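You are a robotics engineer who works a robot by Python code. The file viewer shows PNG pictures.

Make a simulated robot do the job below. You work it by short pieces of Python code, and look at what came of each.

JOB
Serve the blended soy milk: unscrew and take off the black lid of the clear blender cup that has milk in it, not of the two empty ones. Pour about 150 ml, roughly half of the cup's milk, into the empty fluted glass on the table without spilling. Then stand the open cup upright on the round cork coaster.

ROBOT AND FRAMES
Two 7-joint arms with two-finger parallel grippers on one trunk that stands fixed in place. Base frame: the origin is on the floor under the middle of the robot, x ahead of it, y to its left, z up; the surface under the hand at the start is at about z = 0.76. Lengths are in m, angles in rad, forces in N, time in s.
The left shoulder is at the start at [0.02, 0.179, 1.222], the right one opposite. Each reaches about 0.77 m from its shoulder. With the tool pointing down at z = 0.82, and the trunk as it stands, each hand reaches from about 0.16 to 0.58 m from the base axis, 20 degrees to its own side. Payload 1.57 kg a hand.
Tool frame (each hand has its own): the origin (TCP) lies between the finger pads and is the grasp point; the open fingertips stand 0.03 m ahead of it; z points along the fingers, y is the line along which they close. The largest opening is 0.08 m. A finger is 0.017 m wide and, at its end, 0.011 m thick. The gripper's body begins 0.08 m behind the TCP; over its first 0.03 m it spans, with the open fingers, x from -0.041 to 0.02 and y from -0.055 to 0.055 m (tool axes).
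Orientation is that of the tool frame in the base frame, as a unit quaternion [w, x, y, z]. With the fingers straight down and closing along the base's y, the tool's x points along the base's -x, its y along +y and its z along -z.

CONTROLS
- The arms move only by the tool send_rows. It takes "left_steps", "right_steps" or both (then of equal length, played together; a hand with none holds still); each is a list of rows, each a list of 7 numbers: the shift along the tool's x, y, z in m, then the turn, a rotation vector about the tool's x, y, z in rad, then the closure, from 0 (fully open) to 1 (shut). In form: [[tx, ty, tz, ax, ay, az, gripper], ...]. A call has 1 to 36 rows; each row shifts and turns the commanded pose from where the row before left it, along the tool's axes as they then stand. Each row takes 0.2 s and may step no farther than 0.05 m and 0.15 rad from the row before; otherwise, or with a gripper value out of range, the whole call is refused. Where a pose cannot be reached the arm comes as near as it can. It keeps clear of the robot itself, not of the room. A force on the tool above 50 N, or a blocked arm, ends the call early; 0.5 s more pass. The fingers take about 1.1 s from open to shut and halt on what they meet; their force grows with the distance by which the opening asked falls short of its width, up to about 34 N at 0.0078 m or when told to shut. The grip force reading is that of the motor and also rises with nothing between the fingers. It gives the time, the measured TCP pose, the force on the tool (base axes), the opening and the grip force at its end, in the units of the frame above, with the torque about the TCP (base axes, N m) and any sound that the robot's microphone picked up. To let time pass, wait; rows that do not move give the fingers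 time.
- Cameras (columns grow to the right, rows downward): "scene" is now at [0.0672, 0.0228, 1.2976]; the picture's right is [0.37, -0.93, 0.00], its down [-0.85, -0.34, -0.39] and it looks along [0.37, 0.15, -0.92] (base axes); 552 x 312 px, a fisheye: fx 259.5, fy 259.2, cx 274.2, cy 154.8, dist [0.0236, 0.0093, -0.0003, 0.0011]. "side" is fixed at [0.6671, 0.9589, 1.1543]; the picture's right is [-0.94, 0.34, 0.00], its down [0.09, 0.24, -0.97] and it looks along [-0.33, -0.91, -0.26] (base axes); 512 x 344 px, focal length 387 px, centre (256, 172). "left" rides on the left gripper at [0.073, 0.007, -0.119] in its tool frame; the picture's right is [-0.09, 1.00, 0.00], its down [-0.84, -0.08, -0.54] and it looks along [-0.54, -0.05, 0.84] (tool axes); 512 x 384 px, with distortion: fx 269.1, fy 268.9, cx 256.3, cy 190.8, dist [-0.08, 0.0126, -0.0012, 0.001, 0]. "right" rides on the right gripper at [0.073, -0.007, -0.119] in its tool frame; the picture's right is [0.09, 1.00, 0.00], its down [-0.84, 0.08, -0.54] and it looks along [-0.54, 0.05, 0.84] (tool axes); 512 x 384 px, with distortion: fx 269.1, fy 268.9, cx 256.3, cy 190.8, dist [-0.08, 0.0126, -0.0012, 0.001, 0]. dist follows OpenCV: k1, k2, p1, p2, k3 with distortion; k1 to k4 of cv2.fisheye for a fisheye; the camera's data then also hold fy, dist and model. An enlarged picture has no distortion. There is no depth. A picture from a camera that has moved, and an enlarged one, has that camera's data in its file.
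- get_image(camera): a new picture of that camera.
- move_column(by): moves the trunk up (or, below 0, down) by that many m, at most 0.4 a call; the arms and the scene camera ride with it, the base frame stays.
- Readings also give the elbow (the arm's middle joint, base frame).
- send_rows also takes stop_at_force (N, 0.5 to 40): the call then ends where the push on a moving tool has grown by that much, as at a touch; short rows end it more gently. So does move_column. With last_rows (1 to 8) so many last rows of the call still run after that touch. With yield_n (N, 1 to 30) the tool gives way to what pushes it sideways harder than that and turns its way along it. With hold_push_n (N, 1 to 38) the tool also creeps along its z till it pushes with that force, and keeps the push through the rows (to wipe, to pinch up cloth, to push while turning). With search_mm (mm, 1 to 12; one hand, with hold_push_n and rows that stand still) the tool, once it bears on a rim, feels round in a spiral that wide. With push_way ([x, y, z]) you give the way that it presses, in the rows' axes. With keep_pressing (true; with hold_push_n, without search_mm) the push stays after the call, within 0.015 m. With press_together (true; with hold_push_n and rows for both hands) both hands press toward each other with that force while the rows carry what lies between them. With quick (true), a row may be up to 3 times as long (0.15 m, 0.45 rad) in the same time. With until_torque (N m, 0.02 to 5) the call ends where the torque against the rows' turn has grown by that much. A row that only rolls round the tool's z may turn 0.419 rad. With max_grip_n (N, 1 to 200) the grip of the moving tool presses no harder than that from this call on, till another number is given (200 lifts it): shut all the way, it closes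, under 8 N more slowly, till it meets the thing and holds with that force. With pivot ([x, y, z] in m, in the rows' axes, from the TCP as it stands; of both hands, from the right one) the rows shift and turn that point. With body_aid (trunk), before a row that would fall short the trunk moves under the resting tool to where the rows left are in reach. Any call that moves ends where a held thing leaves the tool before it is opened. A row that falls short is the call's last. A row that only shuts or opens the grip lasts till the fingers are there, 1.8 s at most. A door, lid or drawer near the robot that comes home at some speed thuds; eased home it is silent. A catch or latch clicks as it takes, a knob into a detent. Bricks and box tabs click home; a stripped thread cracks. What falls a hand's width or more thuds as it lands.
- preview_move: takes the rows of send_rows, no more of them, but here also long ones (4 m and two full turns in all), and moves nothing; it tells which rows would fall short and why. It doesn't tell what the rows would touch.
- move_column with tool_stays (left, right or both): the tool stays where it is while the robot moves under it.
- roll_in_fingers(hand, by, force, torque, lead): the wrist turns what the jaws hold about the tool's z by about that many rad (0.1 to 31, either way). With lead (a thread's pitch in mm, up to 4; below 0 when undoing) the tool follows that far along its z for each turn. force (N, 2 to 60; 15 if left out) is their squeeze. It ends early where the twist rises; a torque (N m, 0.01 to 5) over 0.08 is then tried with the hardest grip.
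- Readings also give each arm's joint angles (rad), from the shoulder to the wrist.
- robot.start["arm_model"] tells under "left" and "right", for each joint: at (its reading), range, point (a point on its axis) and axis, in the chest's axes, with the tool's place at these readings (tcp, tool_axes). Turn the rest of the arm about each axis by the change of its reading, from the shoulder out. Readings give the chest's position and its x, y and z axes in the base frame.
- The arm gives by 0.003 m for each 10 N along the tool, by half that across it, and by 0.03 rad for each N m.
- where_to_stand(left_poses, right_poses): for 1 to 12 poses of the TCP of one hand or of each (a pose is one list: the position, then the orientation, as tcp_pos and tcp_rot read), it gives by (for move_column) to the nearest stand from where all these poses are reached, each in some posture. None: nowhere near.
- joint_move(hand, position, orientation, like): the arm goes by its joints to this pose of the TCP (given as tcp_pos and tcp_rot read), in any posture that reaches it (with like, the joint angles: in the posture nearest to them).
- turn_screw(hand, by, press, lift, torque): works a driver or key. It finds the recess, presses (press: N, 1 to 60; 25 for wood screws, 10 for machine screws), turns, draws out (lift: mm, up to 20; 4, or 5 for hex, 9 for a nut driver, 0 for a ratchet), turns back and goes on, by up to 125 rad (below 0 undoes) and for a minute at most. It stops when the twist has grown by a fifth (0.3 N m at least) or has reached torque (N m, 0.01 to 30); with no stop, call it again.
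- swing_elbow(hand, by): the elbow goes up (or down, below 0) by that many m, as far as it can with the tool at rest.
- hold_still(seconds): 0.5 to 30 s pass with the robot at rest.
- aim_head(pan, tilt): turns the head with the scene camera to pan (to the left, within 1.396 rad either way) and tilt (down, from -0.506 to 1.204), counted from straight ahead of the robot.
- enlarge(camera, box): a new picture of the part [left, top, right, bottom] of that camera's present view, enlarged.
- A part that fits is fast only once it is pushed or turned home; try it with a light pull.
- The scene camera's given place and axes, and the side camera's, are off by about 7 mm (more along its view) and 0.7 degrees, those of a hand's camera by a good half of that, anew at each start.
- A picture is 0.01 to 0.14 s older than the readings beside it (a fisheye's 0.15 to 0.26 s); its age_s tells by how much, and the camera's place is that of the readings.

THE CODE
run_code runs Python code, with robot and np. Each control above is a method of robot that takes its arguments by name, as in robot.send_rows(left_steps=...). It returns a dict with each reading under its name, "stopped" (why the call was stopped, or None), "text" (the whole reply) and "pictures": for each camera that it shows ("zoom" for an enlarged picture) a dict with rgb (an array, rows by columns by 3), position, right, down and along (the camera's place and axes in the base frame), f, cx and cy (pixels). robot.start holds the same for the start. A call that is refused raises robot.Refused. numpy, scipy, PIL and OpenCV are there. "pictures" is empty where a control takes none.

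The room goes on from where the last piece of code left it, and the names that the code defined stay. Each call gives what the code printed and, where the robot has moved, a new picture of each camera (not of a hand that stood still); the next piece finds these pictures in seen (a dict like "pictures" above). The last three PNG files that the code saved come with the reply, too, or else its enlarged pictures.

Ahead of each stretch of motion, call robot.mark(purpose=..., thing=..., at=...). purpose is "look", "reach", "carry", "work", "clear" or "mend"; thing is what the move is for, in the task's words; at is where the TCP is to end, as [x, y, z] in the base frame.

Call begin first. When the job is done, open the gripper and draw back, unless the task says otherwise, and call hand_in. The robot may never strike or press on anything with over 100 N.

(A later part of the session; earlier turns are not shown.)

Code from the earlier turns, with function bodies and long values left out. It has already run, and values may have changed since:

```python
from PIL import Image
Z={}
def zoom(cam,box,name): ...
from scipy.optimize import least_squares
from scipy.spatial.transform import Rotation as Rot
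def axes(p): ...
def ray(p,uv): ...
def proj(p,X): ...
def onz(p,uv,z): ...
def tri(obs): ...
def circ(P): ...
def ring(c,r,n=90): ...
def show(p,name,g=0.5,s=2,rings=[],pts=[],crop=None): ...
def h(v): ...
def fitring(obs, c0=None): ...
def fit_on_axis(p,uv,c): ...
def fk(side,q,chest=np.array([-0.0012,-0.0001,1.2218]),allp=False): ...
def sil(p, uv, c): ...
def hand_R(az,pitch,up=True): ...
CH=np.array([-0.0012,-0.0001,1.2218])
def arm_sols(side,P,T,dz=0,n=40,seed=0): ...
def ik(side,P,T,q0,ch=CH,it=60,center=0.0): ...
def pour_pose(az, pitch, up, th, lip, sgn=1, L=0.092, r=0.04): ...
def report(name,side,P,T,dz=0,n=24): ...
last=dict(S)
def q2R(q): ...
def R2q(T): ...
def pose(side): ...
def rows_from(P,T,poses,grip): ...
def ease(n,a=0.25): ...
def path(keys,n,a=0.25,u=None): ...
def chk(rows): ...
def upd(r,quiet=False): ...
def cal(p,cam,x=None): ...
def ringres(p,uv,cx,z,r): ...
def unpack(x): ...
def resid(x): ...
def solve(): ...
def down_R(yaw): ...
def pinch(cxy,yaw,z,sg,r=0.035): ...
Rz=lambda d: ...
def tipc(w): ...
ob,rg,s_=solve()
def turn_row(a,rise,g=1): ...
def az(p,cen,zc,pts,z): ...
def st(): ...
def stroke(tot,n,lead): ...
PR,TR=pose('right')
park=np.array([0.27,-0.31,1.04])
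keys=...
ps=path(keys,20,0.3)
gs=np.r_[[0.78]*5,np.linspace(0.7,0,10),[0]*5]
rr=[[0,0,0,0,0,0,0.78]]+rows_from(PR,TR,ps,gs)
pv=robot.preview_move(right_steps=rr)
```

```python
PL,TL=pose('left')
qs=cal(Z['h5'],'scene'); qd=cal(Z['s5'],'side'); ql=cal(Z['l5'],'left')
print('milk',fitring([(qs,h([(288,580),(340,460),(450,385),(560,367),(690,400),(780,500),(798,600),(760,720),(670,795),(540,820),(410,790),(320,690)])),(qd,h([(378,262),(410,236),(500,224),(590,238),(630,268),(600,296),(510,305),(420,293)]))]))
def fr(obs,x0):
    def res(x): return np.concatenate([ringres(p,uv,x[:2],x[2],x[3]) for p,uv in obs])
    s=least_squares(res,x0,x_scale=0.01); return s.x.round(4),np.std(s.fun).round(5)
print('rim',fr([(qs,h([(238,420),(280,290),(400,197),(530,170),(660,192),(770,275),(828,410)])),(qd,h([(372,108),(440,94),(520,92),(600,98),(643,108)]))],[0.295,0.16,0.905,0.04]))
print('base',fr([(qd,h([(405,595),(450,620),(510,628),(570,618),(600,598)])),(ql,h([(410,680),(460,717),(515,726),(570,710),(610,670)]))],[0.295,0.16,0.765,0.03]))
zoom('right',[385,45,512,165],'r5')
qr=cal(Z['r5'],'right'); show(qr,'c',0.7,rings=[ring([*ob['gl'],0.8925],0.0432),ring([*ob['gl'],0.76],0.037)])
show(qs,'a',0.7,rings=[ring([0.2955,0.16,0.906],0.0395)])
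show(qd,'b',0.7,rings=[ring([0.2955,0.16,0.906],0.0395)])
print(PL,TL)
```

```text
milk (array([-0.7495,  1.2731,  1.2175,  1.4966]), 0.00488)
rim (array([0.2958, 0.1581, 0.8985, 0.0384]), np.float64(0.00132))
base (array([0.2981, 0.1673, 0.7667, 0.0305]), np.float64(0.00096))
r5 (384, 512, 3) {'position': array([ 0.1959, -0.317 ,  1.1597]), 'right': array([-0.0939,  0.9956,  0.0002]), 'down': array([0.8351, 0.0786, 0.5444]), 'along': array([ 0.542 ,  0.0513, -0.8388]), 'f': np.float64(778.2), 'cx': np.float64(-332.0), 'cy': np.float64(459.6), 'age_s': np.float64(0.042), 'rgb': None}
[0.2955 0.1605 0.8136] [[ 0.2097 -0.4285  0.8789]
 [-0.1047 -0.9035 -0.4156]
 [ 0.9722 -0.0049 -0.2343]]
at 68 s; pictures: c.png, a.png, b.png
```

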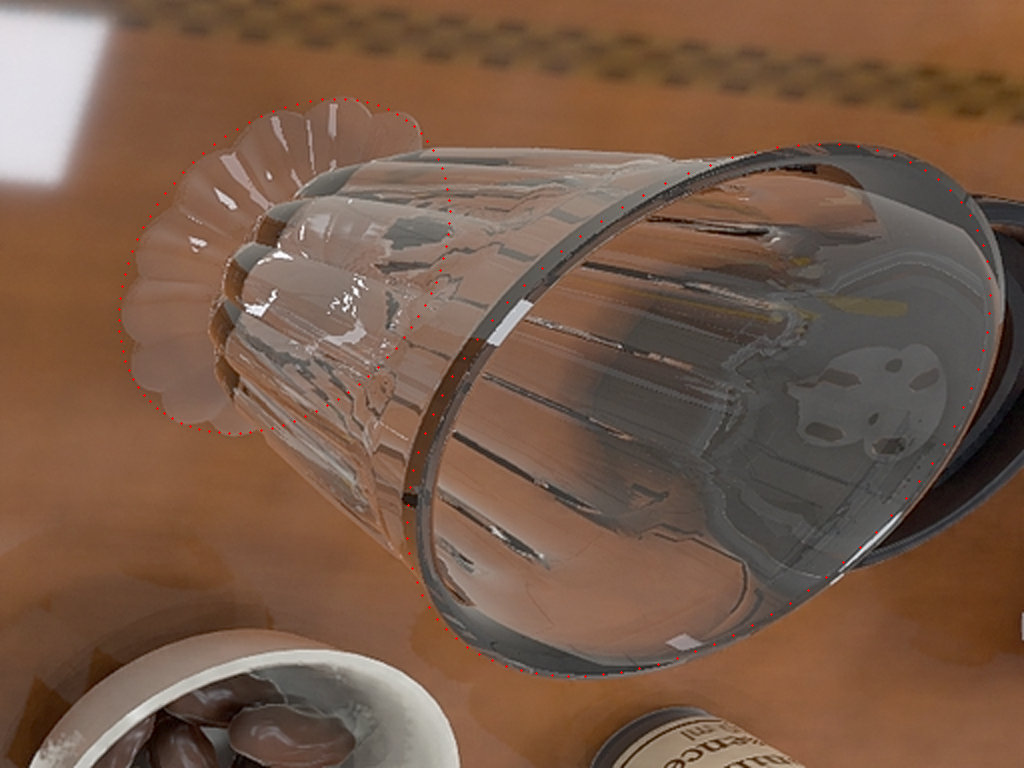

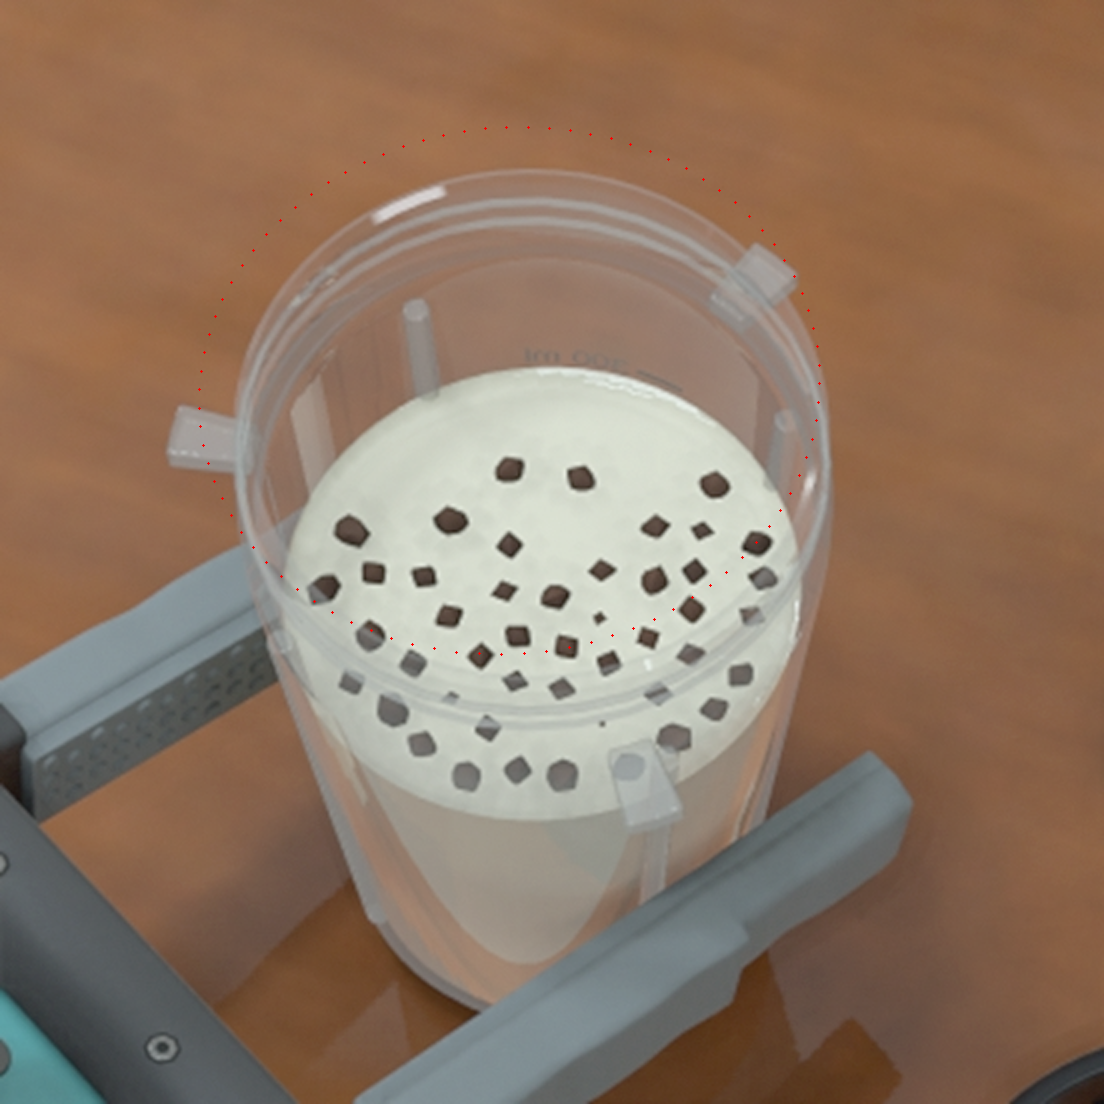

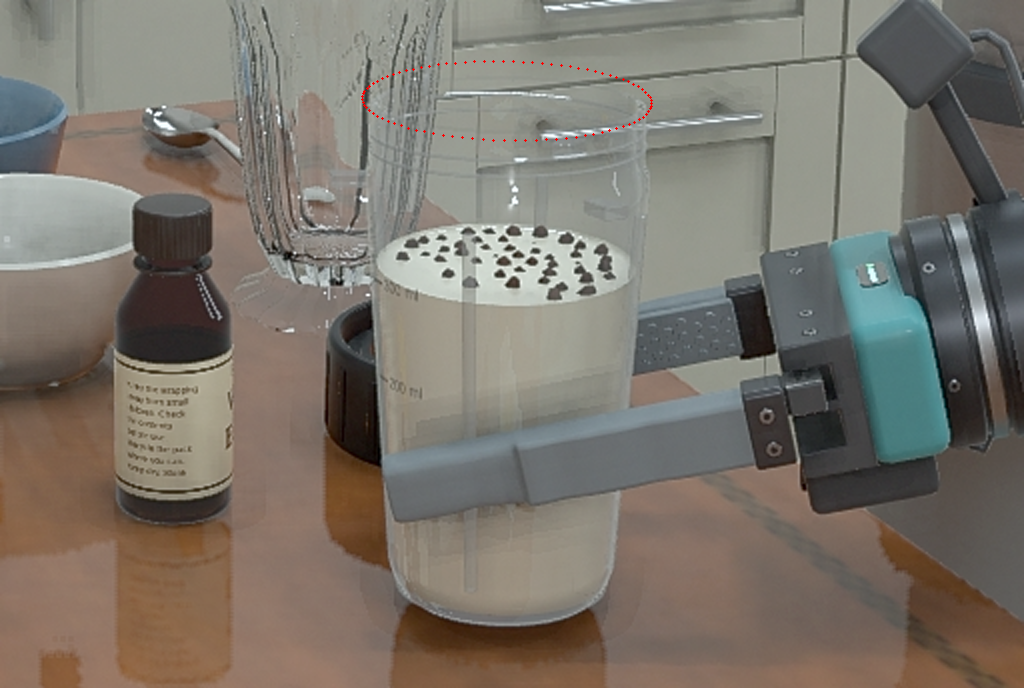

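```python
PL,TL=pose('left')
# cup frame in the tool
CA=TL.T@np.array([0,0,1.]); CO=TL.T@(np.array([0.2957,0.1597,PL[2]])-PL); LR=0.902-PL[2]; LB=0.7625-PL[2]
az0=np.degrees(np.arctan2(TL[1,2],TL[0,2])); GL=np.array([0.2456,-0.091]); GZ=0.894
def cup_pose(az,th,lip):
    a=np.radians(az); hh=np.array([np.cos(a),np.sin(a),0]); d=np.array([np.sin(a),-np.cos(a),0])
    Rt=Rot.from_rotvec(hh*np.radians(th)).as_matrix(); T=Rt@Rz(az-az0)@TL
    return np.array(lip)-Rt@(d*0.038+np.array([0,0,LR]))-T@CO,T
PAZ=-60; dd=np.array([np.sin(np.radians(PAZ)),-np.cos(np.radians(PAZ))])
def lipf(th):
    back=np.interp(th,[20,35,48,70],[0.06,0.032,0.017,0.015]); hz=np.interp(th,[20,35,48,70,80],[0.085,0.055,0.037,0.026,0.022])
    return np.r_[GL-dd*back,GZ+hz]
def PP(th): return cup_pose(PAZ,th,lipf(th))
# clouds in the tool frame
ex=TL.T@np.array([1,0,0.]); ey=TL.T@np.array([0,1,0.])
cl=[CO+CA*(z-PL[2])+np.interp(z,[0.7625,0.772,0.853,0.88,0.89,0.902],[0.029,0.0325,0.038,0.0398,0.039,0.038])*(np.cos(t)*ex+np.sin(t)*ey) for z in np.linspace(0.7625,0.902,30) for t in np.linspace(0,6.28,40)]
for X in onz(qs,h([(650,815),(178,435),(775,265)]),0.879):
    dv=X[:2]-[0.2957,0.1597]; print('tab az',np.degrees(np.arctan2(dv[1],dv[0])).round(0),np.linalg.norm(dv).round(3))
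    u=dv/np.linalg.norm(dv); v=np.array([-u[1],u[0]])
    cl+=[TL.T@(np.r_[np.array([0.2957,0.1597])+0.051*u+s*v,z]-PL) for s in(-.005,.005) for z in(0.875,0.882)]
CUP=np.array(cl)
def box(x,y,z,n=5): return np.array([[a,b,c_] for a in np.linspace(*x,n) for b in np.linspace(*y,n) for c_ in np.linspace(*z,n)])
HAND=np.r_[box((-.009,.009),(-.05,.05),(-.08,.03)),box((-.042,.022),(-.056,.056),(-.13,-.08)),box((-.045,.045),(-.045,.045),(-.25,-.13)),box((.05,.11),(-.025,.035),(-.155,-.10))]
OBS={'glass':(GL,0.044,GZ),'vanilla':((0.360,0.068),0.019,0.86),'lid':((0.254,0.04),0.043,0.795),'white':((0.371,-0.072),0.057,0.812),'tall':((0.501,0.068),0.052,0.92),'motor':((0.528,0.498),0.065,0.895),'short':((0.671,0.068),0.052,0.88)}
def clear(ps,cloud=None):
    cloud=np.r_[CUP,HAND] if cloud is None else cloud; out={}
    for k,(c_,r_,z_) in OBS.items():
        m=[]
        for p,t in ps:
            X=p+cloud@t.T; a=np.linalg.norm(X[:,:2]-c_,axis=1)-r_; b=X[:,2]-z_
            m.append(np.where((a<0)&(b<0),np.maximum(a,b),np.hypot(np.maximum(a,0),np.maximum(b,0))).min())
        out[k]=(round(min(m),3),int(np.argmin(m)))
    return out
keys=[(PL,TL),(PL+[0,0.002,0.035],Rz(-6)@TL),(np.array([0.305,0.125,0.915]),Rz(-20)@TL),cup_pose(-56,8,[0.275,0.03,1.012]),PP(24),PP(40)]
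ps1=path(keys,26,0.35)
print(np.array([p for p,t in ps1[::2]]).round(3)); print(clear(ps1)); print(clear([PP(t) for t in range(40,80,3)]))
q=np.array(last['left_joint angles'])
for i,(p,t) in enumerate(ps1+[PP(t) for t in range(44,76,4)]):
    q,e=ik('left',p,t,q,np.array(last['chest position']),it=10)
    if i%3==0: print(q.round(2),round(e,4))
# volume against tilt
zz=np.linspace(0.765,0.902,140); rin=np.interp(zz,[0.765,0.772,0.79,0.842,0.858,0.88,0.89,0.902],[0.027,0.0298,0.0312,0.0345,0.0354,0.037,0.0362,0.036])
def vol(th):
    xx=0.036-(0.902-zz)/np.tan(np.radians(th)); u=np.clip(xx/rin,-1,1)
    return np.trapezoid(rin**2*(np.arccos(u)-u*np.sqrt(1-u*u)),zz)*1e6
print('upright at 0.858',np.trapezoid(np.pi*rin[zz<=0.858]**2,zz[zz<=0.858])*1e6,[(t,round(vol(t))) for t in range(46,80,2)])
```

```text
tab az -139.0 0.051
tab az 101.0 0.049
tab az -20.0 0.049
[[ 0.295  0.161  0.815]
 [ 0.295  0.162  0.828]
 [ 0.296  0.162  0.852]
 [ 0.299  0.152  0.883]
 [ 0.304  0.129  0.912]
 [ 0.309  0.097  0.928]
 [ 0.317  0.059  0.93 ]
 [ 0.331  0.019  0.923]
 [ 0.347 -0.015  0.912]
 [ 0.354 -0.034  0.903]
 [ 0.351 -0.038  0.9  ]
 [ 0.346 -0.036  0.899]
 [ 0.343 -0.034  0.899]]
{'glass': (np.float64(0.017), 25), 'vanilla': (np.float64(0.017), 14), 'lid': (np.float64(0.035), 0), 'white': (np.float64(0.029), 22), 'tall': (np.float64(0.067), 14), 'motor': (np.float64(0.291), 2), 'short': (np.float64(0.227), 17)}
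{'glass': (np.float64(0.007), 11), 'vanilla': (np.float64(0.04), 0), 'lid': (np.float64(0.049), 2), 'white': (np.float64(0.029), 0), 'tall': (np.float64(0.079), 7), 'motor': (np.float64(0.355), 0), 'short': (np.float64(0.236), 6)}
[-0.58 -0.14  0.36  1.87  1.6  -0.82  1.39] 0.0
[-0.6  -0.08  0.36  1.95  1.57 -0.86  1.5 ] 0.0
[-0.59  0.04  0.34  2.09  1.51 -0.94  1.7 ] 0.0
[-0.52  0.12  0.25  2.2   1.43 -1.02  1.86] 0.0
[-0.42  0.12  0.1   2.2   1.31 -1.04  1.82] 0.0
[-0.33  0.04 -0.07  2.1   1.16 -0.95  1.67] 0.0
[-0.28 -0.   -0.17  1.99  1.11 -0.86  1.48] 0.0
[-0.31  0.01 -0.2   1.99  1.13 -0.78  1.3 ] 0.0
[-0.34  0.03 -0.21  2.    1.15 -0.74  1.2 ] 0.0
[-0.36  0.05 -0.24  2.    1.18 -0.67  1.04] 0.0
[-0.36  0.08 -0.27  2.03  1.2  -0.6   0.85] 0.0
[-0.36  0.12 -0.31  2.05  1.23 -0.52  0.65] 0.0
upright at 0.858 306.8153392637582 [(46, 339), (48, 329), (50, 318), (52, 306), (54, 294), (56, 280), (58, 265), (60, 249), (62, 231), (64, 212), (66, 190), (68, 168), (70, 146), (72, 124), (74, 102), (76, 82), (78, 63)]
at 68 s; pictures: none, as the robot has not moved
```

```python
pre40=PP(40)
robot.mark(purpose='carry',thing='blender cup with milk',at=[float(v) for v in pre40[0]])
r=upd(robot.swing_elbow(hand='left',by=0.03))
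P,T=pose('left')
keys=[(P,T),(P+[0,0.002,0.04],Rz(-6)@TL),(np.array([0.298,0.125,0.925]),Rz(-20)@TL),cup_pose(-56,8,[0.265,0.025,1.02]),PP(24),PP(40)]
ps1=path(keys,30,0.35); print(clear(ps1))
rl=rows_from(P,T,ps1,1); print(chk(rl))
full=rows_from(P,T,ps1+[PP(t) for t in (48,56,64,72,78)],1)
pv=robot.preview_move(left_steps=full); print(pv['text'])
```

```text
clock: 69.4
left_tcp_pos: [0.2957, 0.1606, 0.8135]
left_tcp_rot: [0.134, 0.767, -0.174, 0.603]
left_wrist_force: [0.6, 0.4, -3.8]
left_wrist_torque: [-0.01, -0.01, 0.05]
left_width: 0.0689
left_finger_force: 32.9
left_joint angles: [-0.66, 0.386, -0.075, 1.874, 2.402, -0.281, 0.932]
left_elbow: [-0.1226, 0.2868, 0.9937]
right_tcp_pos: [0.2692, -0.3083, 1.0409]
right_tcp_rot: [0.001, -0.001, 1.0, 0.0]
right_wrist_force: [0.0, -0.9, 0.2]
right_wrist_torque: [0.01, 0.02, 0.0]
right_width: 0.0798
right_finger_force: 0.0
right_joint angles: [2.072, 1.553, -1.965, 2.297, -1.494, 1.644, -2.4]
right_elbow: [0.0527, -0.4678, 1.2285]
trunk travel left (down, up): [-0.277, 0.293]
chest position: [0.0001, 0.0003, 1.2245]
chest axes: [[1.0, 0.0, -0.0002], [0.0, 1.0, -0.0002], [0.0002, 0.0002, 1.0]]
head pan, tilt: [0.379, 1.166]
{'glass': (np.float64(0.017), 29), 'vanilla': (np.float64(0.023), 17), 'lid': (np.float64(0.035), 0), 'white': (np.float64(0.029), 25), 'tall': (np.float64(0.073), 18), 'motor': (np.float64(0.291), 2), 'short': (np.float64(0.227), 21)}
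(30, np.float64(0.0196), np.float64(0.054))
every row is in reach
at 69 s; pictures: scene, side
```

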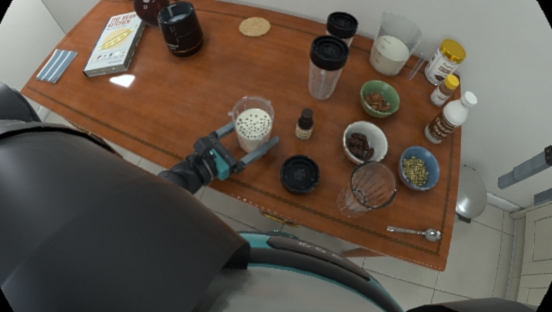

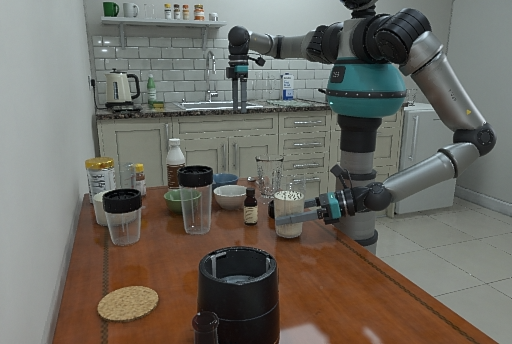

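```python
q=np.array(last['left_joint angles'])
for i,(p,t) in enumerate(ps1+[PP(t) for t in range(44,76,4)]):
    q2,e=ik('left',p,t,q,np.array(last['chest position']),it=10)
    if i%3==0: print(q2.round(2),round(e,4),np.abs(q2-q).max().round(2),fk('left',q2,CH,True)[2][3].round(2))
    q=q2
```

```text
[-0.66  0.39 -0.08  1.87  2.4  -0.28  0.93] 0.0 0.0 [-0.12  0.29  0.99]
[-0.67  0.49 -0.09  1.94  2.41 -0.26  0.99] 0.0 0.04 [-0.12  0.31  1.  ]
[-0.69  0.67 -0.11  2.06  2.44 -0.21  1.09] 0.0 0.07 [-0.11  0.36  1.03]
[-0.65  0.91 -0.17  2.2   2.47 -0.14  1.2 ] 0.0 0.08 [-0.07  0.41  1.06]
[-0.41  1.05 -0.43  2.27  2.44 -0.03  1.23] 0.0 0.12 [-0.02  0.43  1.07]
[ 0.06  1.05 -0.92  2.24  2.42  0.1   1.19] 0.0 0.16 [0.05 0.42 1.06]
[ 0.32  0.89 -1.18  2.1   2.43  0.2   1.05] 0.0 0.06 [0.09 0.39 1.03]
[ 0.38  0.78 -1.23  1.99  2.36  0.21  0.96] 0.0 0.03 [0.11 0.36 1.02]
[ 0.34  0.75 -1.22  1.98  2.25  0.24  0.89] 0.0 0.03 [0.1  0.36 1.01]
[ 0.3   0.75 -1.21  2.    2.18  0.26  0.86] 0.0 0.02 [0.1  0.36 1.  ]
[ 0.28  0.75 -1.2   2.    2.11  0.28  0.82] 0.0 0.05 [0.09 0.36 1.  ]
[ 0.29  0.75 -1.23  2.02  2.01  0.34  0.7 ] 0.0 0.04 [0.09 0.36 1.  ]
[ 0.31  0.76 -1.25  2.05  1.95  0.4   0.56] 0.0 0.05 [0.1  0.36 1.01]
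at 69 s; pictures: none, as the robot has not moved
```

```python
robot.mark(purpose='carry',thing='blender cup with milk',at=[float(v) for v in pre40[0]])
r=upd(robot.send_rows(left_steps=rl+[[0,0,0,0,0,0,1]]*6))
def state():
    P,T=pose('left'); a=T@CA; th=np.degrees(np.arccos(a[2])); d=a.copy(); d[2]=0; d/=max(np.linalg.norm(d),1e-9)
    rad=d*np.cos(np.radians(th))-np.array([0,0,np.sin(np.radians(th))]); top=P+T@CO+a*LR; lip=top+0.038*rad
    print('tilt %.1f'%th,'lip',lip.round(4),'lip-glass',(lip-np.r_[GL,GZ]).round(4))
    t=np.linspace(0,6.283,60); return top+0.038*(np.outer(np.cos(t),rad)+np.outer(np.sin(t),np.cross(a,rad))),lip
def look():
    rim,lip=state(); R_=[rim,ring([*GL,GZ],0.043)]
    zoom('scene',[305,110,415,225],'hp'); show(cal(Z['hp'],'scene'),'a',0.7,rings=R_)
    zoom('right',[385,45,512,200],'rp'); show(cal(Z['rp'],'right'),'b',0.7,rings=R_)
    zoom('side',[205,110,325,215],'sp'); show(cal(Z['sp'],'side'),'c',0.7,rings=R_)
    ims=[Image.open(n+'.png') for n in 'abc']; ims[0].save('a.png'); ims[1].save('b.png'); ims[2].save('c.png')
look()
```

```text
clock: 76.6
left_tcp_pos: [0.3425, -0.0341, 0.9007]
left_tcp_rot: [0.057, 0.531, -0.553, 0.639]
left_wrist_force: [0.6, 0.4, -4.7]
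left_mean force: [0.01, -0.16, -4.33]
left_wrist_torque: [-0.01, -0.05, -0.04]
left_width: 0.0689
left_finger_force: 33.6
left_joint angles: [0.307, 0.764, -1.222, 2.007, 2.131, 0.274, 0.888]
left_elbow: [0.0977, 0.3606, 1.0103]
right_tcp_pos: [0.269, -0.3086, 1.0407]
right_tcp_rot: [0.001, -0.001, 1.0, 0.0]
right_wrist_force: [0.6, 0.3, 0.1]
right_mean force: [0.05, 0.17, 0.18]
right_wrist_torque: [0.0, 0.02, 0.0]
right_width: 0.0798
right_finger_force: 0.0
right_joint angles: [2.072, 1.553, -1.965, 2.297, -1.494, 1.644, -2.398]
right_elbow: [0.0527, -0.4678, 1.2285]
left joints allow a turn about the tool's z of: [4.538, -2.967]
trunk travel left (down, up): [-0.277, 0.293]
chest position: [0.0001, 0.0001, 1.2245]
chest axes: [[1.0, 0.0, -0.0002], [0.0, 1.0, 0.0], [0.0002, 0.0, 1.0]]
head pan, tilt: [0.379, 1.166]
tilt 40.0 lip [ 0.2677 -0.0774  0.9436] lip-glass [0.0221 0.0136 0.0496]
hp (552, 552, 3) {'position': array([0.0675, 0.0228, 1.2995]), 'right': array([ 0.3702, -0.9289, -0.0001]), 'down': array([-0.8539, -0.3403, -0.3939]), 'along': array([ 0.3658,  0.1459, -0.9192]), 'f': np.float64(1108.5), 'cx': np.float64(-130.0), 'cy': np.float64(212.9), 'age_s': np.float64(0.172), 'rgb': None}
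rp (384, 512, 3) {'position': array([ 0.1954, -0.3156,  1.1607]), 'right': array([-0.094 ,  0.9956,  0.0014]), 'down': array([0.836 , 0.0782, 0.5431]), 'along': array([ 0.5406,  0.0521, -0.8396]), 'f': np.float64(610.8), 'cx': np.float64(-150.5), 'cy': np.float64(360.7), 'age_s': np.float64(0.052), 'rgb': None}
sp (344, 512, 3) {'position': array([0.6671, 0.9589, 1.1543]), 'right': array([-0.9413,  0.3377,  0.    ]), 'down': array([ 0.0877,  0.2446, -0.9657]), 'along': array([-0.3261, -0.9089, -0.2598]), 'f': np.float64(1268.4), 'cx': np.float64(226.5), 'cy': np.float64(203.1), 'age_s': np.float64(0.056), 'rgb': None}
at 79 s; pictures: scene, left, side, a.png, b.png, c.png
```

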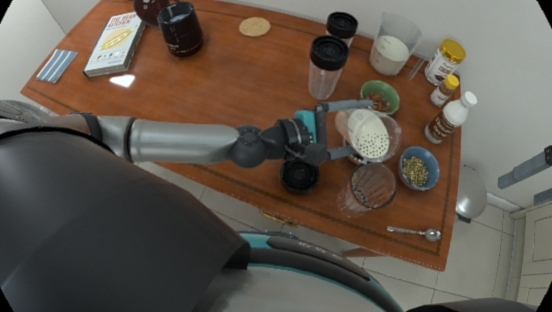

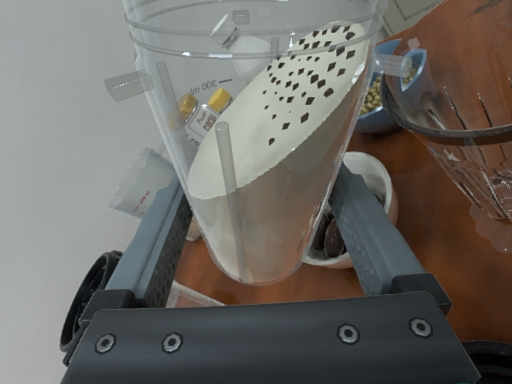

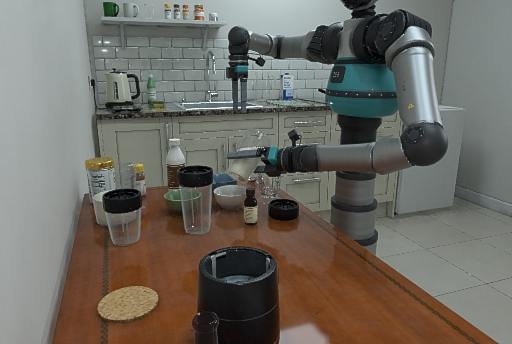

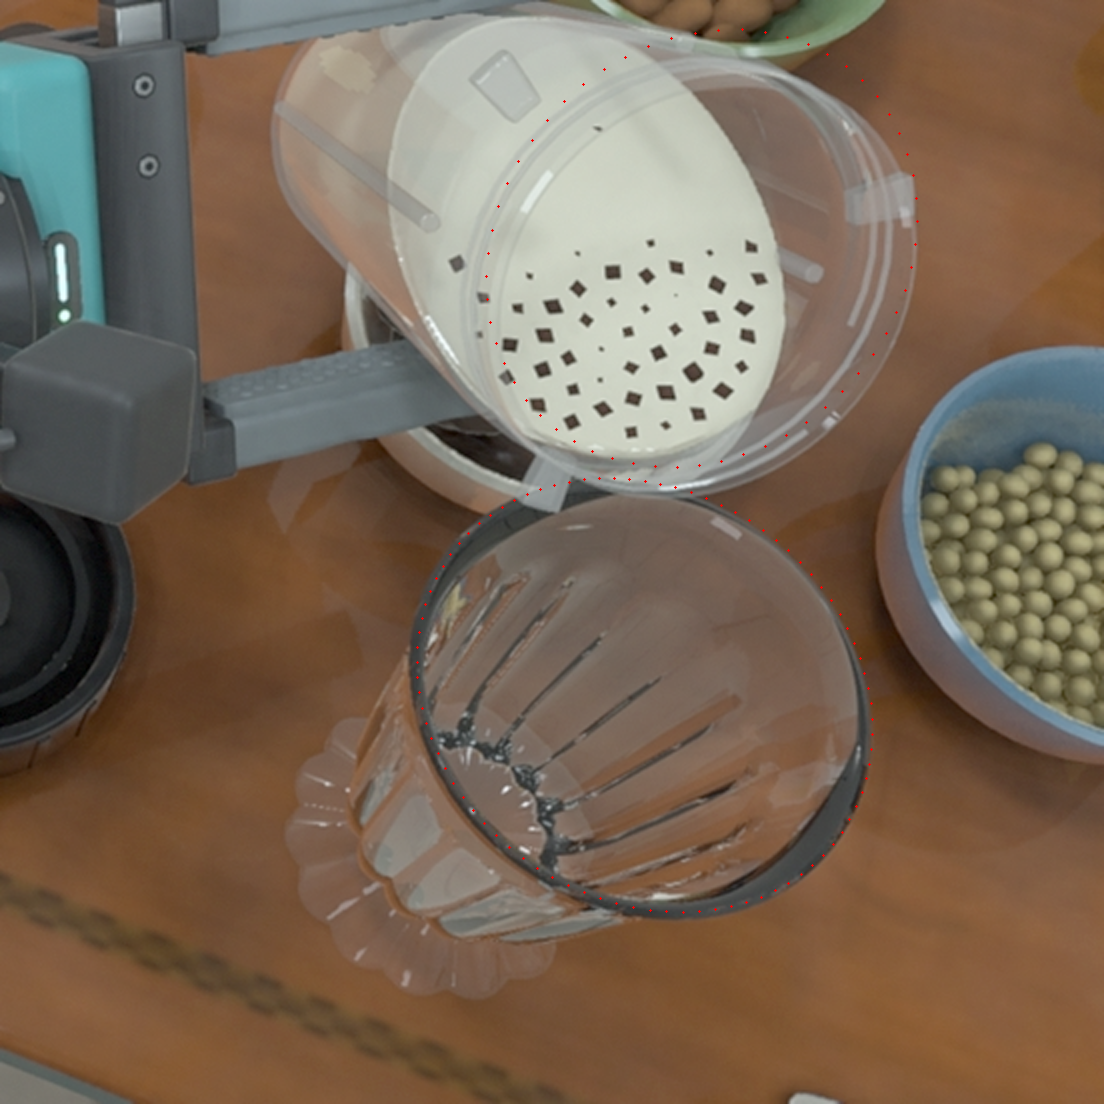

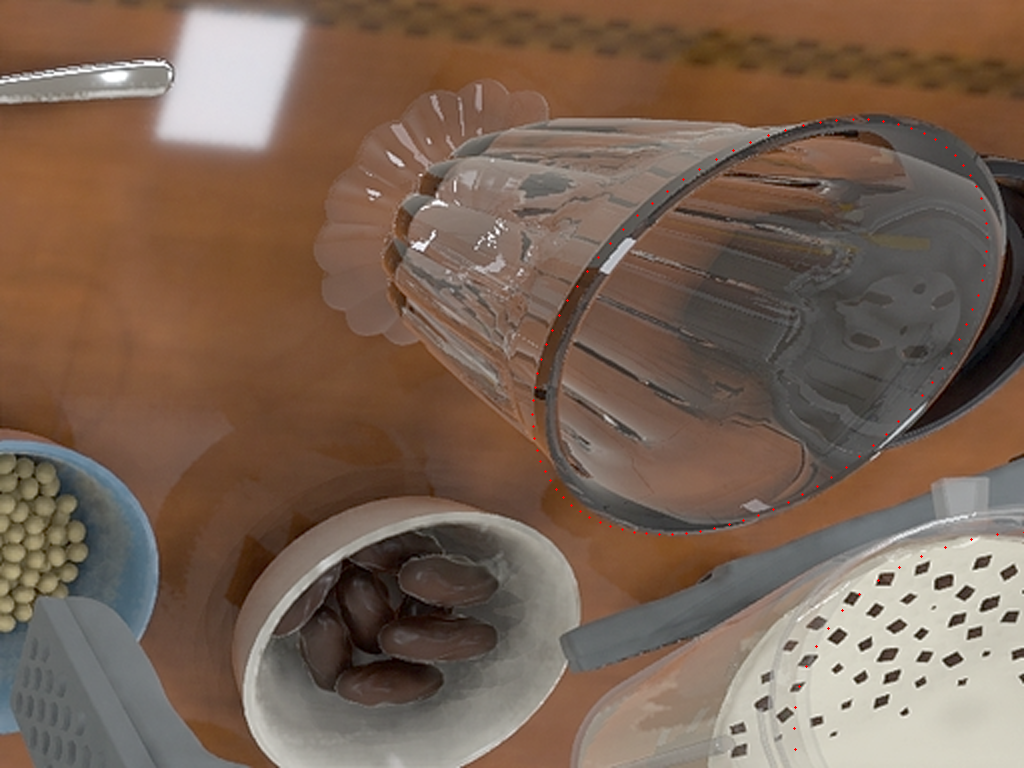

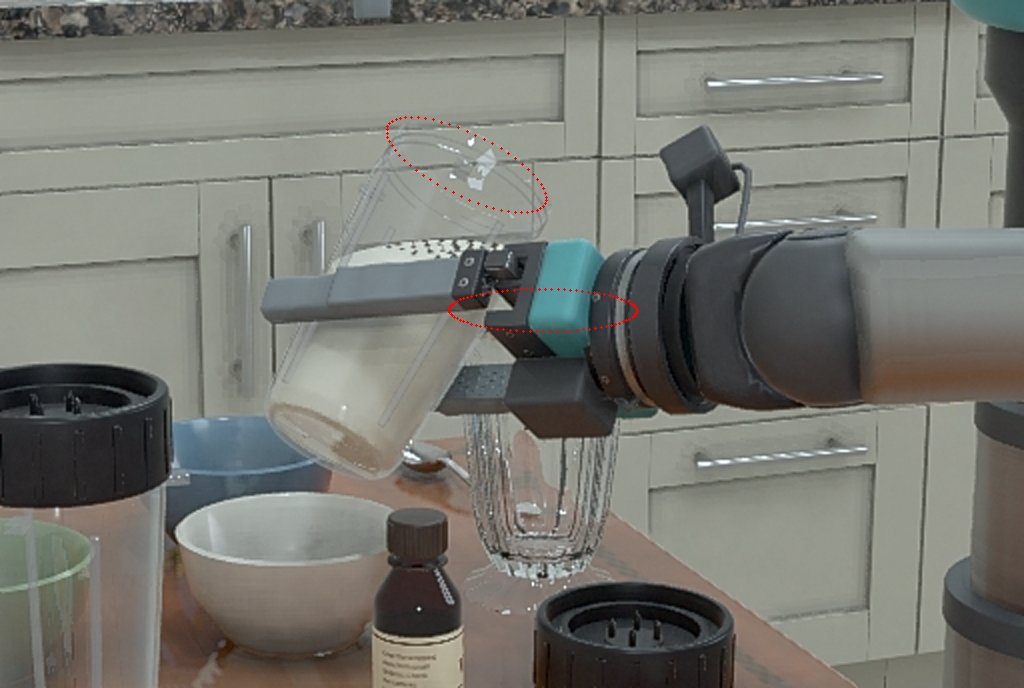

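```python
P,T=pose('left')
def tilt_rows(ths,still=0):
    P,T=pose('left'); return rows_from(P,T,[PP(t) for t in ths],1)+[[0,0,0,0,0,0,1]]*still
ths=[41,42.7,44.6,46.5,48.2,49.7,51,52.1,53.1,54,54.9,55.8,56.7,57.6,58.5,59.3,60,60.6,61]
rl=tilt_rows(ths,4); print(chk(rl))
robot.mark(purpose='work',thing='soy milk into the fluted glass',at=[float(v) for v in PP(69)[0]])
r=upd(robot.send_rows(left_steps=rl)); look()
```

```text
(23, np.float64(0.0018), np.float64(0.033))
clock: 84.6
left_tcp_pos: [0.3434, -0.0341, 0.9154]
left_tcp_rot: [-0.08, 0.428, -0.611, 0.661]
left_wrist_force: [-0.3, 0.5, -3.9]
left_mean force: [-0.13, -0.11, -3.83]
left_wrist_torque: [0.01, -0.02, -0.03]
left_width: 0.0689
left_finger_force: 32.9
left_joint angles: [0.316, 0.763, -1.264, 2.032, 1.974, 0.379, 0.668]
left_elbow: [0.0995, 0.36, 1.0087]
right_tcp_pos: [0.269, -0.3086, 1.0407]
right_tcp_rot: [0.001, -0.001, 1.0, 0.0]
right_wrist_force: [0.3, -0.2, 0.0]
right_mean force: [0.09, 0.0, -0.02]
right_wrist_torque: [-0.01, -0.02, -0.04]
right_width: 0.0798
right_finger_force: 0.0
right_joint angles: [2.072, 1.553, -1.965, 2.297, -1.494, 1.644, -2.398]
right_elbow: [0.0527, -0.4678, 1.2285]
left joints allow a turn about the tool's z of: [4.014, -3.316]
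trunk travel left (down, up): [-0.277, 0.293]
chest position: [0.0001, 0.0001, 1.2245]
chest axes: [[1.0, 0.0, -0.0002], [0.0, 1.0, 0.0], [0.0002, 0.0, 1.0]]
head pan, tilt: [0.379, 1.166]
tilt 60.9 lip [ 0.2605 -0.0826  0.9246] lip-glass [0.0149 0.0084 0.0306]
hp (552, 552, 3) {'position': array([0.0674, 0.0228, 1.2996]), 'right': array([ 0.3702, -0.9289, -0.0001]), 'down': array([-0.8539, -0.3403, -0.3939]), 'along': array([ 0.3659,  0.1459, -0.9192]), 'f': np.float64(1108.5), 'cx': np.float64(-130.0), 'cy': np.float64(212.9), 'age_s': np.float64(0.179), 'rgb': None}
rp (384, 512, 3) {'position': array([ 0.1954, -0.3156,  1.1607]), 'right': array([-0.094 ,  0.9956,  0.0014]), 'down': array([0.836 , 0.0782, 0.5431]), 'along': array([ 0.5406,  0.0521, -0.8396]), 'f': np.float64(610.8), 'cx': np.float64(-150.5), 'cy': np.float64(360.7), 'age_s': np.float64(0.049), 'rgb': None}
sp (344, 512, 3) {'position': array([0.6671, 0.9589, 1.1543]), 'right': array([-0.9413,  0.3377,  0.    ]), 'down': array([ 0.0877,  0.2446, -0.9657]), 'along': array([-0.3261, -0.9089, -0.2598]), 'f': np.float64(1268.4), 'cx': np.float64(226.5), 'cy': np.float64(203.1), 'age_s': np.float64(0.05), 'rgb': None}
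at 87 s; pictures: scene, left, side, a.png, b.png, c.png
```

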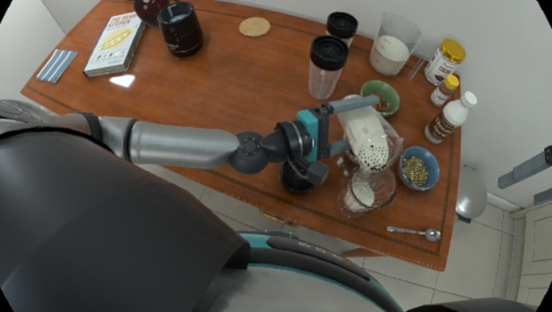

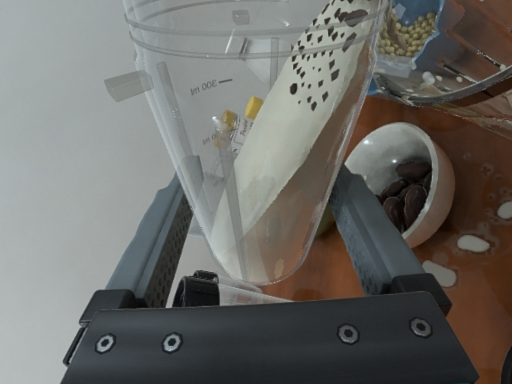

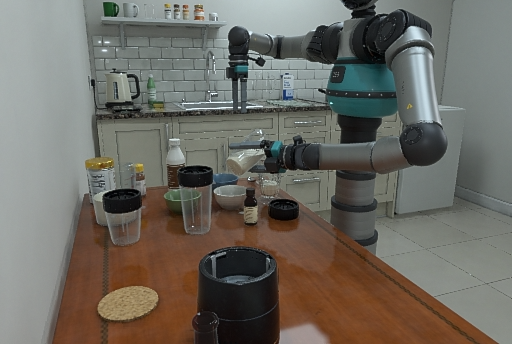

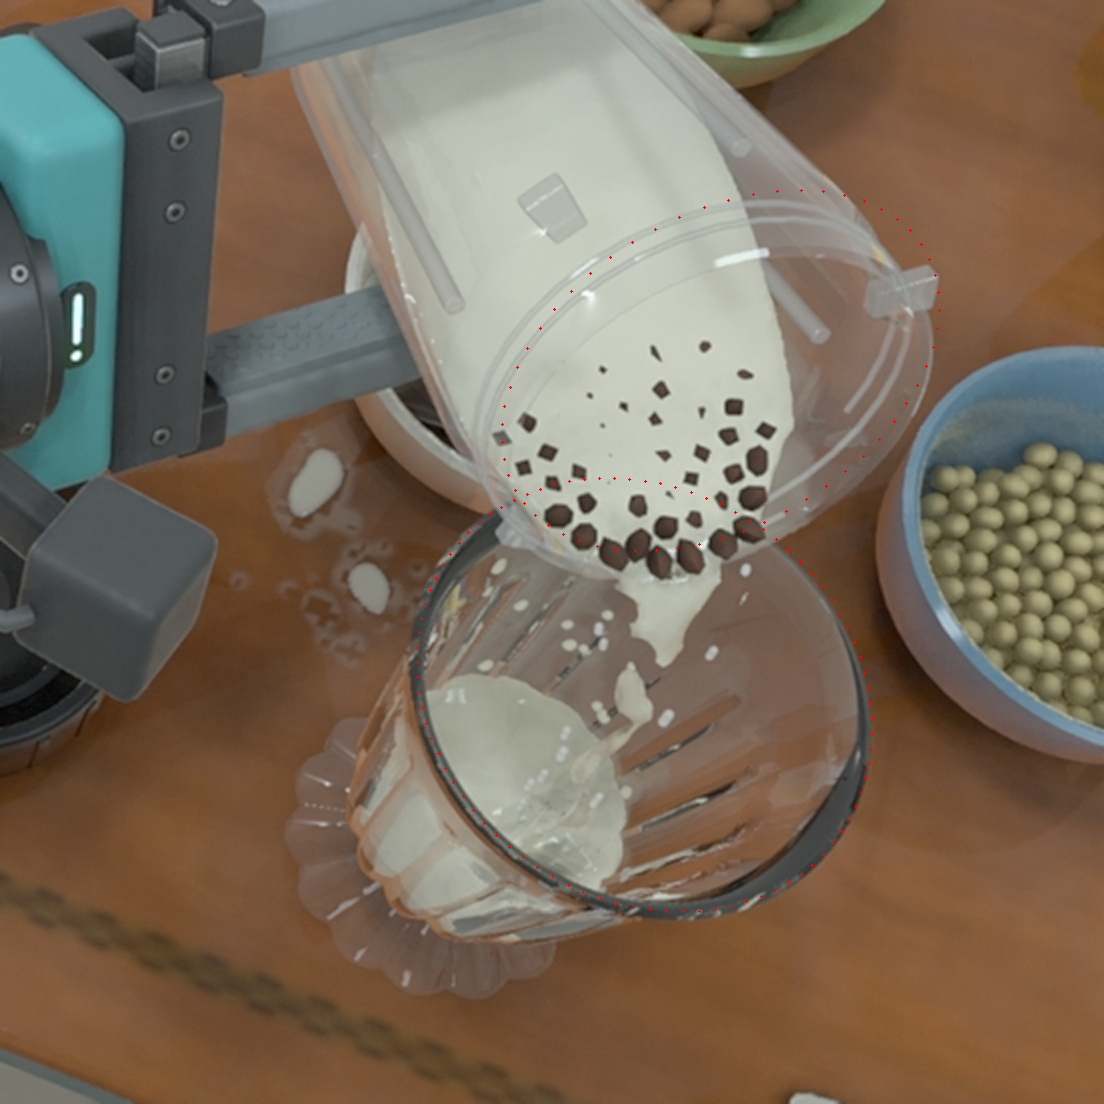

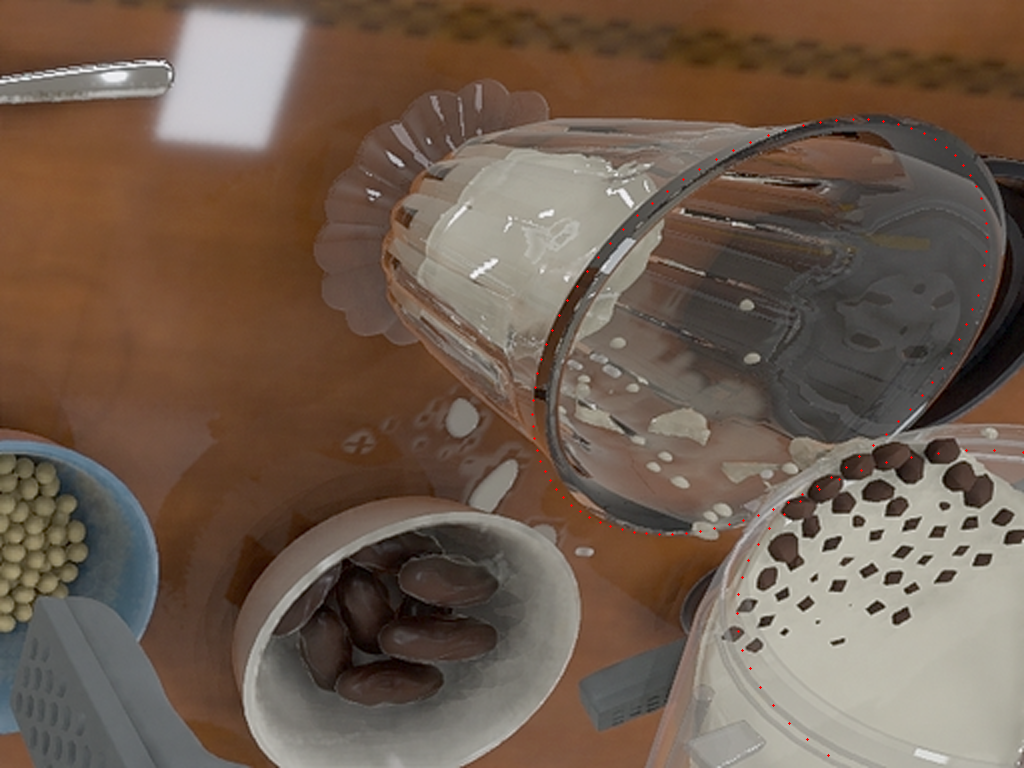

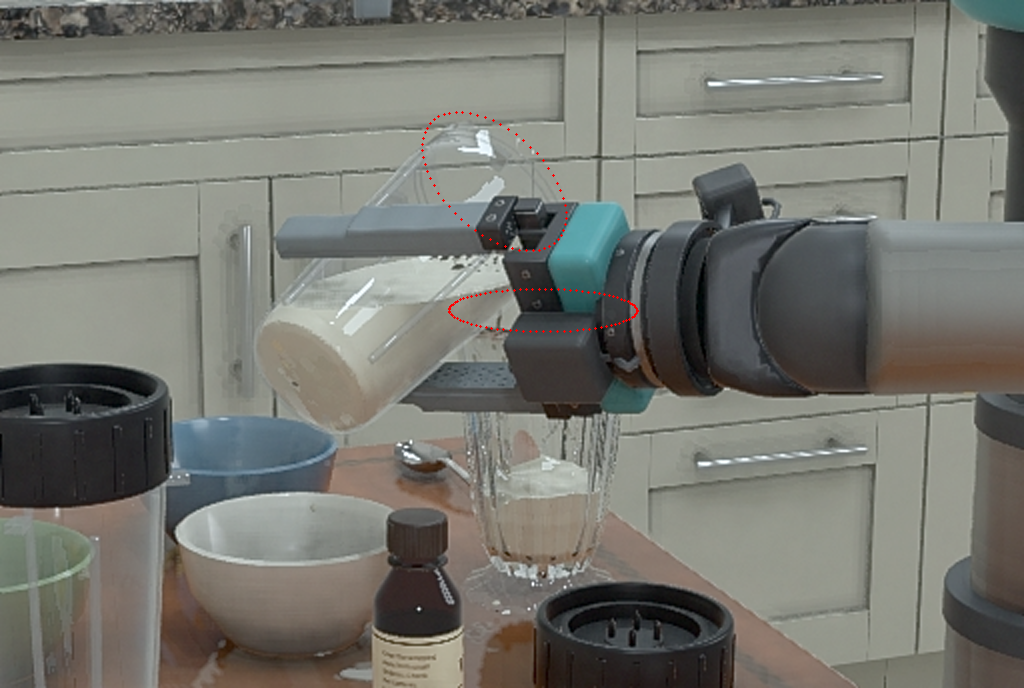

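```python
hh=np.array([np.cos(np.radians(PAZ)),np.sin(np.radians(PAZ))])
def PQ(th,back,hz,lat=0.004): return cup_pose(PAZ,th,np.r_[GL-dd*back+hh*lat,GZ+hz])
seq=[PQ(61,0.0135,0.030,0.0015),PQ(61.4,0.009,0.029,0.003),PQ(62.2,0.0065,0.0275)]
seq+=[PQ(t,0.006,0.037/np.tan(np.radians(t))+0.0075) for t in (63.3,64.5,65.7,66.9,68.0,69.0,69.7,70)]
seq+=[PQ(70,b,0.021+(0.006-b)*0.36) for b in (0.006,0.0055,0.005,0.0045,0.004)]
seq+=[PQ(t,0.004,0.039/np.tan(np.radians(t))+0.009) for t in (67.5,62,55.5,49,44,41,40)]
P,T=pose('left'); rl=rows_from(P,T,seq,1)+[[0,0,0,0,0,0,1]]*6
cg=clear(seq[::2],CUP)['glass']; print(chk(rl),cg); assert cg[0]>0.003 and chk(rl)[2]<0.15
robot.mark(purpose='work',thing='soy milk into the fluted glass',at=[float(v) for v in seq[-1][0]])
r=upd(robot.send_rows(left_steps=rl)); look()
```

```text
(29, np.float64(0.005), np.float64(0.113)) (np.float64(0.002), 5)
Traceback (most recent call last):
  File "code51", line 8, in <module>
    cg=clear(seq[::2],CUP)['glass']; print(chk(rl),cg); assert cg[0]>0.003 and chk(rl)[2]<0.15
                                                               ^^^^^^^^^^^^^^^^^^^^^^^^^^^^^^^
AssertionError
at 87 s; pictures: none, as the robot has not moved
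```

```python
def rimclear(ps,cloud):
    out=[]
    for p,t in ps:
        X=p+cloud@t.T; out.append(np.hypot(np.linalg.norm(X[:,:2]-GL,axis=1)-0.042,X[:,2]-GZ+0.001).min()-0.001)
    return np.round(out,4)
cl=[CO+CA*(z-PL[2])+np.interp(z,[0.7625,0.772,0.853,0.88,0.89,0.902],[0.029,0.0325,0.038,0.0398,0.039,0.038])*(np.cos(t)*ex+np.sin(t)*ey) for z in np.linspace(0.7625,0.902,90) for t in np.linspace(0,6.28,120)]
CUPF=np.r_[np.array(cl),CUP[-12:]]
print(rimclear(seq,CUPF)); print(rimclear(seq[::4],HAND))
qh=cal(Z['hp'],'scene'); qr=cal(Z['rp'],'right')
print('puddles',onz(qh,h([(316,482),(370,588),(340,645),(240,580)]),0.761), onz(qr,h([(495,485),(462,416),(360,440),(545,535)]),0.761))
print('puddle size',np.linalg.norm(np.diff(onz(qh,h([(296,514),(335,452)]),0.761),axis=0)),np.linalg.norm(np.diff(onz(qh,h([(298,472),(335,493)]),0.761),axis=0)))
def lev(q,uv):
    s=least_squares(lambda x:ringres(q,uv,GL,x[0],x[1]),[0.81,0.03],x_scale=0.01); return s.x.round(4)
print('level',lev(qh,h([(428,693),(480,675),(560,705),(620,790),(622,860),(600,890)])))
for v in np.array([(655,580),(665,660),(630,700),(590,760)]):
    d_=ray(qh,h([v]))[0]; o=np.array(qh['position']); t=((np.r_[GL,0]-o)[:2]@hh)/(d_[:2]@hh); X=o+t*d_; print('stream fwd,z',((X[:2]-GL)@dd).round(4),X[2].round(4))
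```

```text
[0.0101 0.0092 0.0074 0.0068 0.0068 0.0068 0.0068 0.0069 0.0069 0.0069 0.0069 0.0069 0.0069 0.007  0.007  0.007  0.0084 0.0083 0.0081 0.0078 0.0077 0.0076
 0.0075]
[0.0359 0.0317 0.0336 0.0335 0.0303 0.0129]
puddles [[ 0.3263 -0.0357  0.761 ]
 [ 0.3029 -0.0567  0.761 ]
 [ 0.2852 -0.0537  0.761 ]
 [ 0.2927 -0.0249  0.761 ]] [[ 0.3256 -0.0349  0.761 ]
 [ 0.3034 -0.0563  0.761 ]
 [ 0.3145 -0.0866  0.761 ]
 [ 0.3417 -0.0095  0.761 ]]
puddle size 0.02134477817718705 0.01092055631202523
level [0.8032 0.0292]
stream fwd,z -0.0152 0.9125
stream fwd,z -0.0014 0.9062
stream fwd,z 0.0006 0.8866
stream fwd,z 0.0057 0.8601
at 87 s; pictures: none, as the robot has not moved
```

```python
robot.mark(purpose='work',thing='soy milk into the fluted glass',at=[float(v) for v in seq[-1][0]])
r=upd(robot.send_rows(left_steps=rl)); look()
```

```text
clock: 93.8
left_tcp_pos: [0.3262, -0.0492, 0.905]
left_tcp_rot: [0.056, 0.532, -0.555, 0.637]
left_wrist_force: [0.2, 0.4, -3.0]
left_mean force: [-0.06, 0.01, -2.9]
left_wrist_torque: [-0.03, 0.02, 0.0]
left_width: 0.0687
left_finger_force: 32.7
left_joint angles: [0.311, 0.742, -1.274, 2.058, 2.232, 0.354, 0.752]
left_elbow: [0.0988, 0.3576, 1.0003]
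right_tcp_pos: [0.269, -0.3086, 1.0407]
right_tcp_rot: [0.001, -0.001, 1.0, 0.0]
right_wrist_force: [0.5, -0.5, 1.0]
right_mean force: [-0.02, 0.12, 0.17]
right_wrist_torque: [-0.04, 0.0, 0.0]
right_width: 0.0798
right_finger_force: 0.1
right_joint angles: [2.072, 1.553, -1.965, 2.297, -1.494, 1.644, -2.398]
right_elbow: [0.0527, -0.4678, 1.2285]
left joints allow a turn about the tool's z of: [4.538, -2.967]
trunk travel left (down, up): [-0.277, 0.293]
chest position: [-0.0, 0.0001, 1.2245]
chest axes: [[1.0, 0.0, -0.0001], [0.0, 1.0, 0.0], [0.0001, 0.0, 1.0]]
head pan, tilt: [0.379, 1.166]
tilt 40.1 lip [ 0.2517 -0.0931  0.9478] lip-glass [ 0.0061 -0.0021  0.0538]
hp (552, 552, 3) {'position': array([0.0674, 0.0228, 1.2996]), 'right': array([ 0.3702, -0.9289, -0.0001]), 'down': array([-0.8538, -0.3403, -0.3939]), 'along': array([ 0.3659,  0.1459, -0.9192]), 'f': np.float64(1108.5), 'cx': np.float64(-130.0), 'cy': np.float64(212.9), 'age_s': np.float64(0.171), 'rgb': None}
rp (384, 512, 3) {'position': array([ 0.1954, -0.3156,  1.1607]), 'right': array([-0.094 ,  0.9956,  0.0013]), 'down': array([0.8359, 0.0782, 0.5432]), 'along': array([ 0.5406,  0.0521, -0.8396]), 'f': np.float64(610.8), 'cx': np.float64(-150.5), 'cy': np.float64(360.7), 'age_s': np.float64(0.051), 'rgb': None}
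sp (344, 512, 3) {'position': array([0.6671, 0.9589, 1.1543]), 'right': array([-0.9413,  0.3377,  0.    ]), 'down': array([ 0.0877,  0.2446, -0.9657]), 'along': array([-0.3261, -0.9089, -0.2598]), 'f': np.float64(1268.4), 'cx': np.float64(226.5), 'cy': np.float64(203.1), 'age_s': np.float64(0.105), 'rgb': None}
at 97 s; pictures: scene, left, side, a.png, b.png, c.png
```

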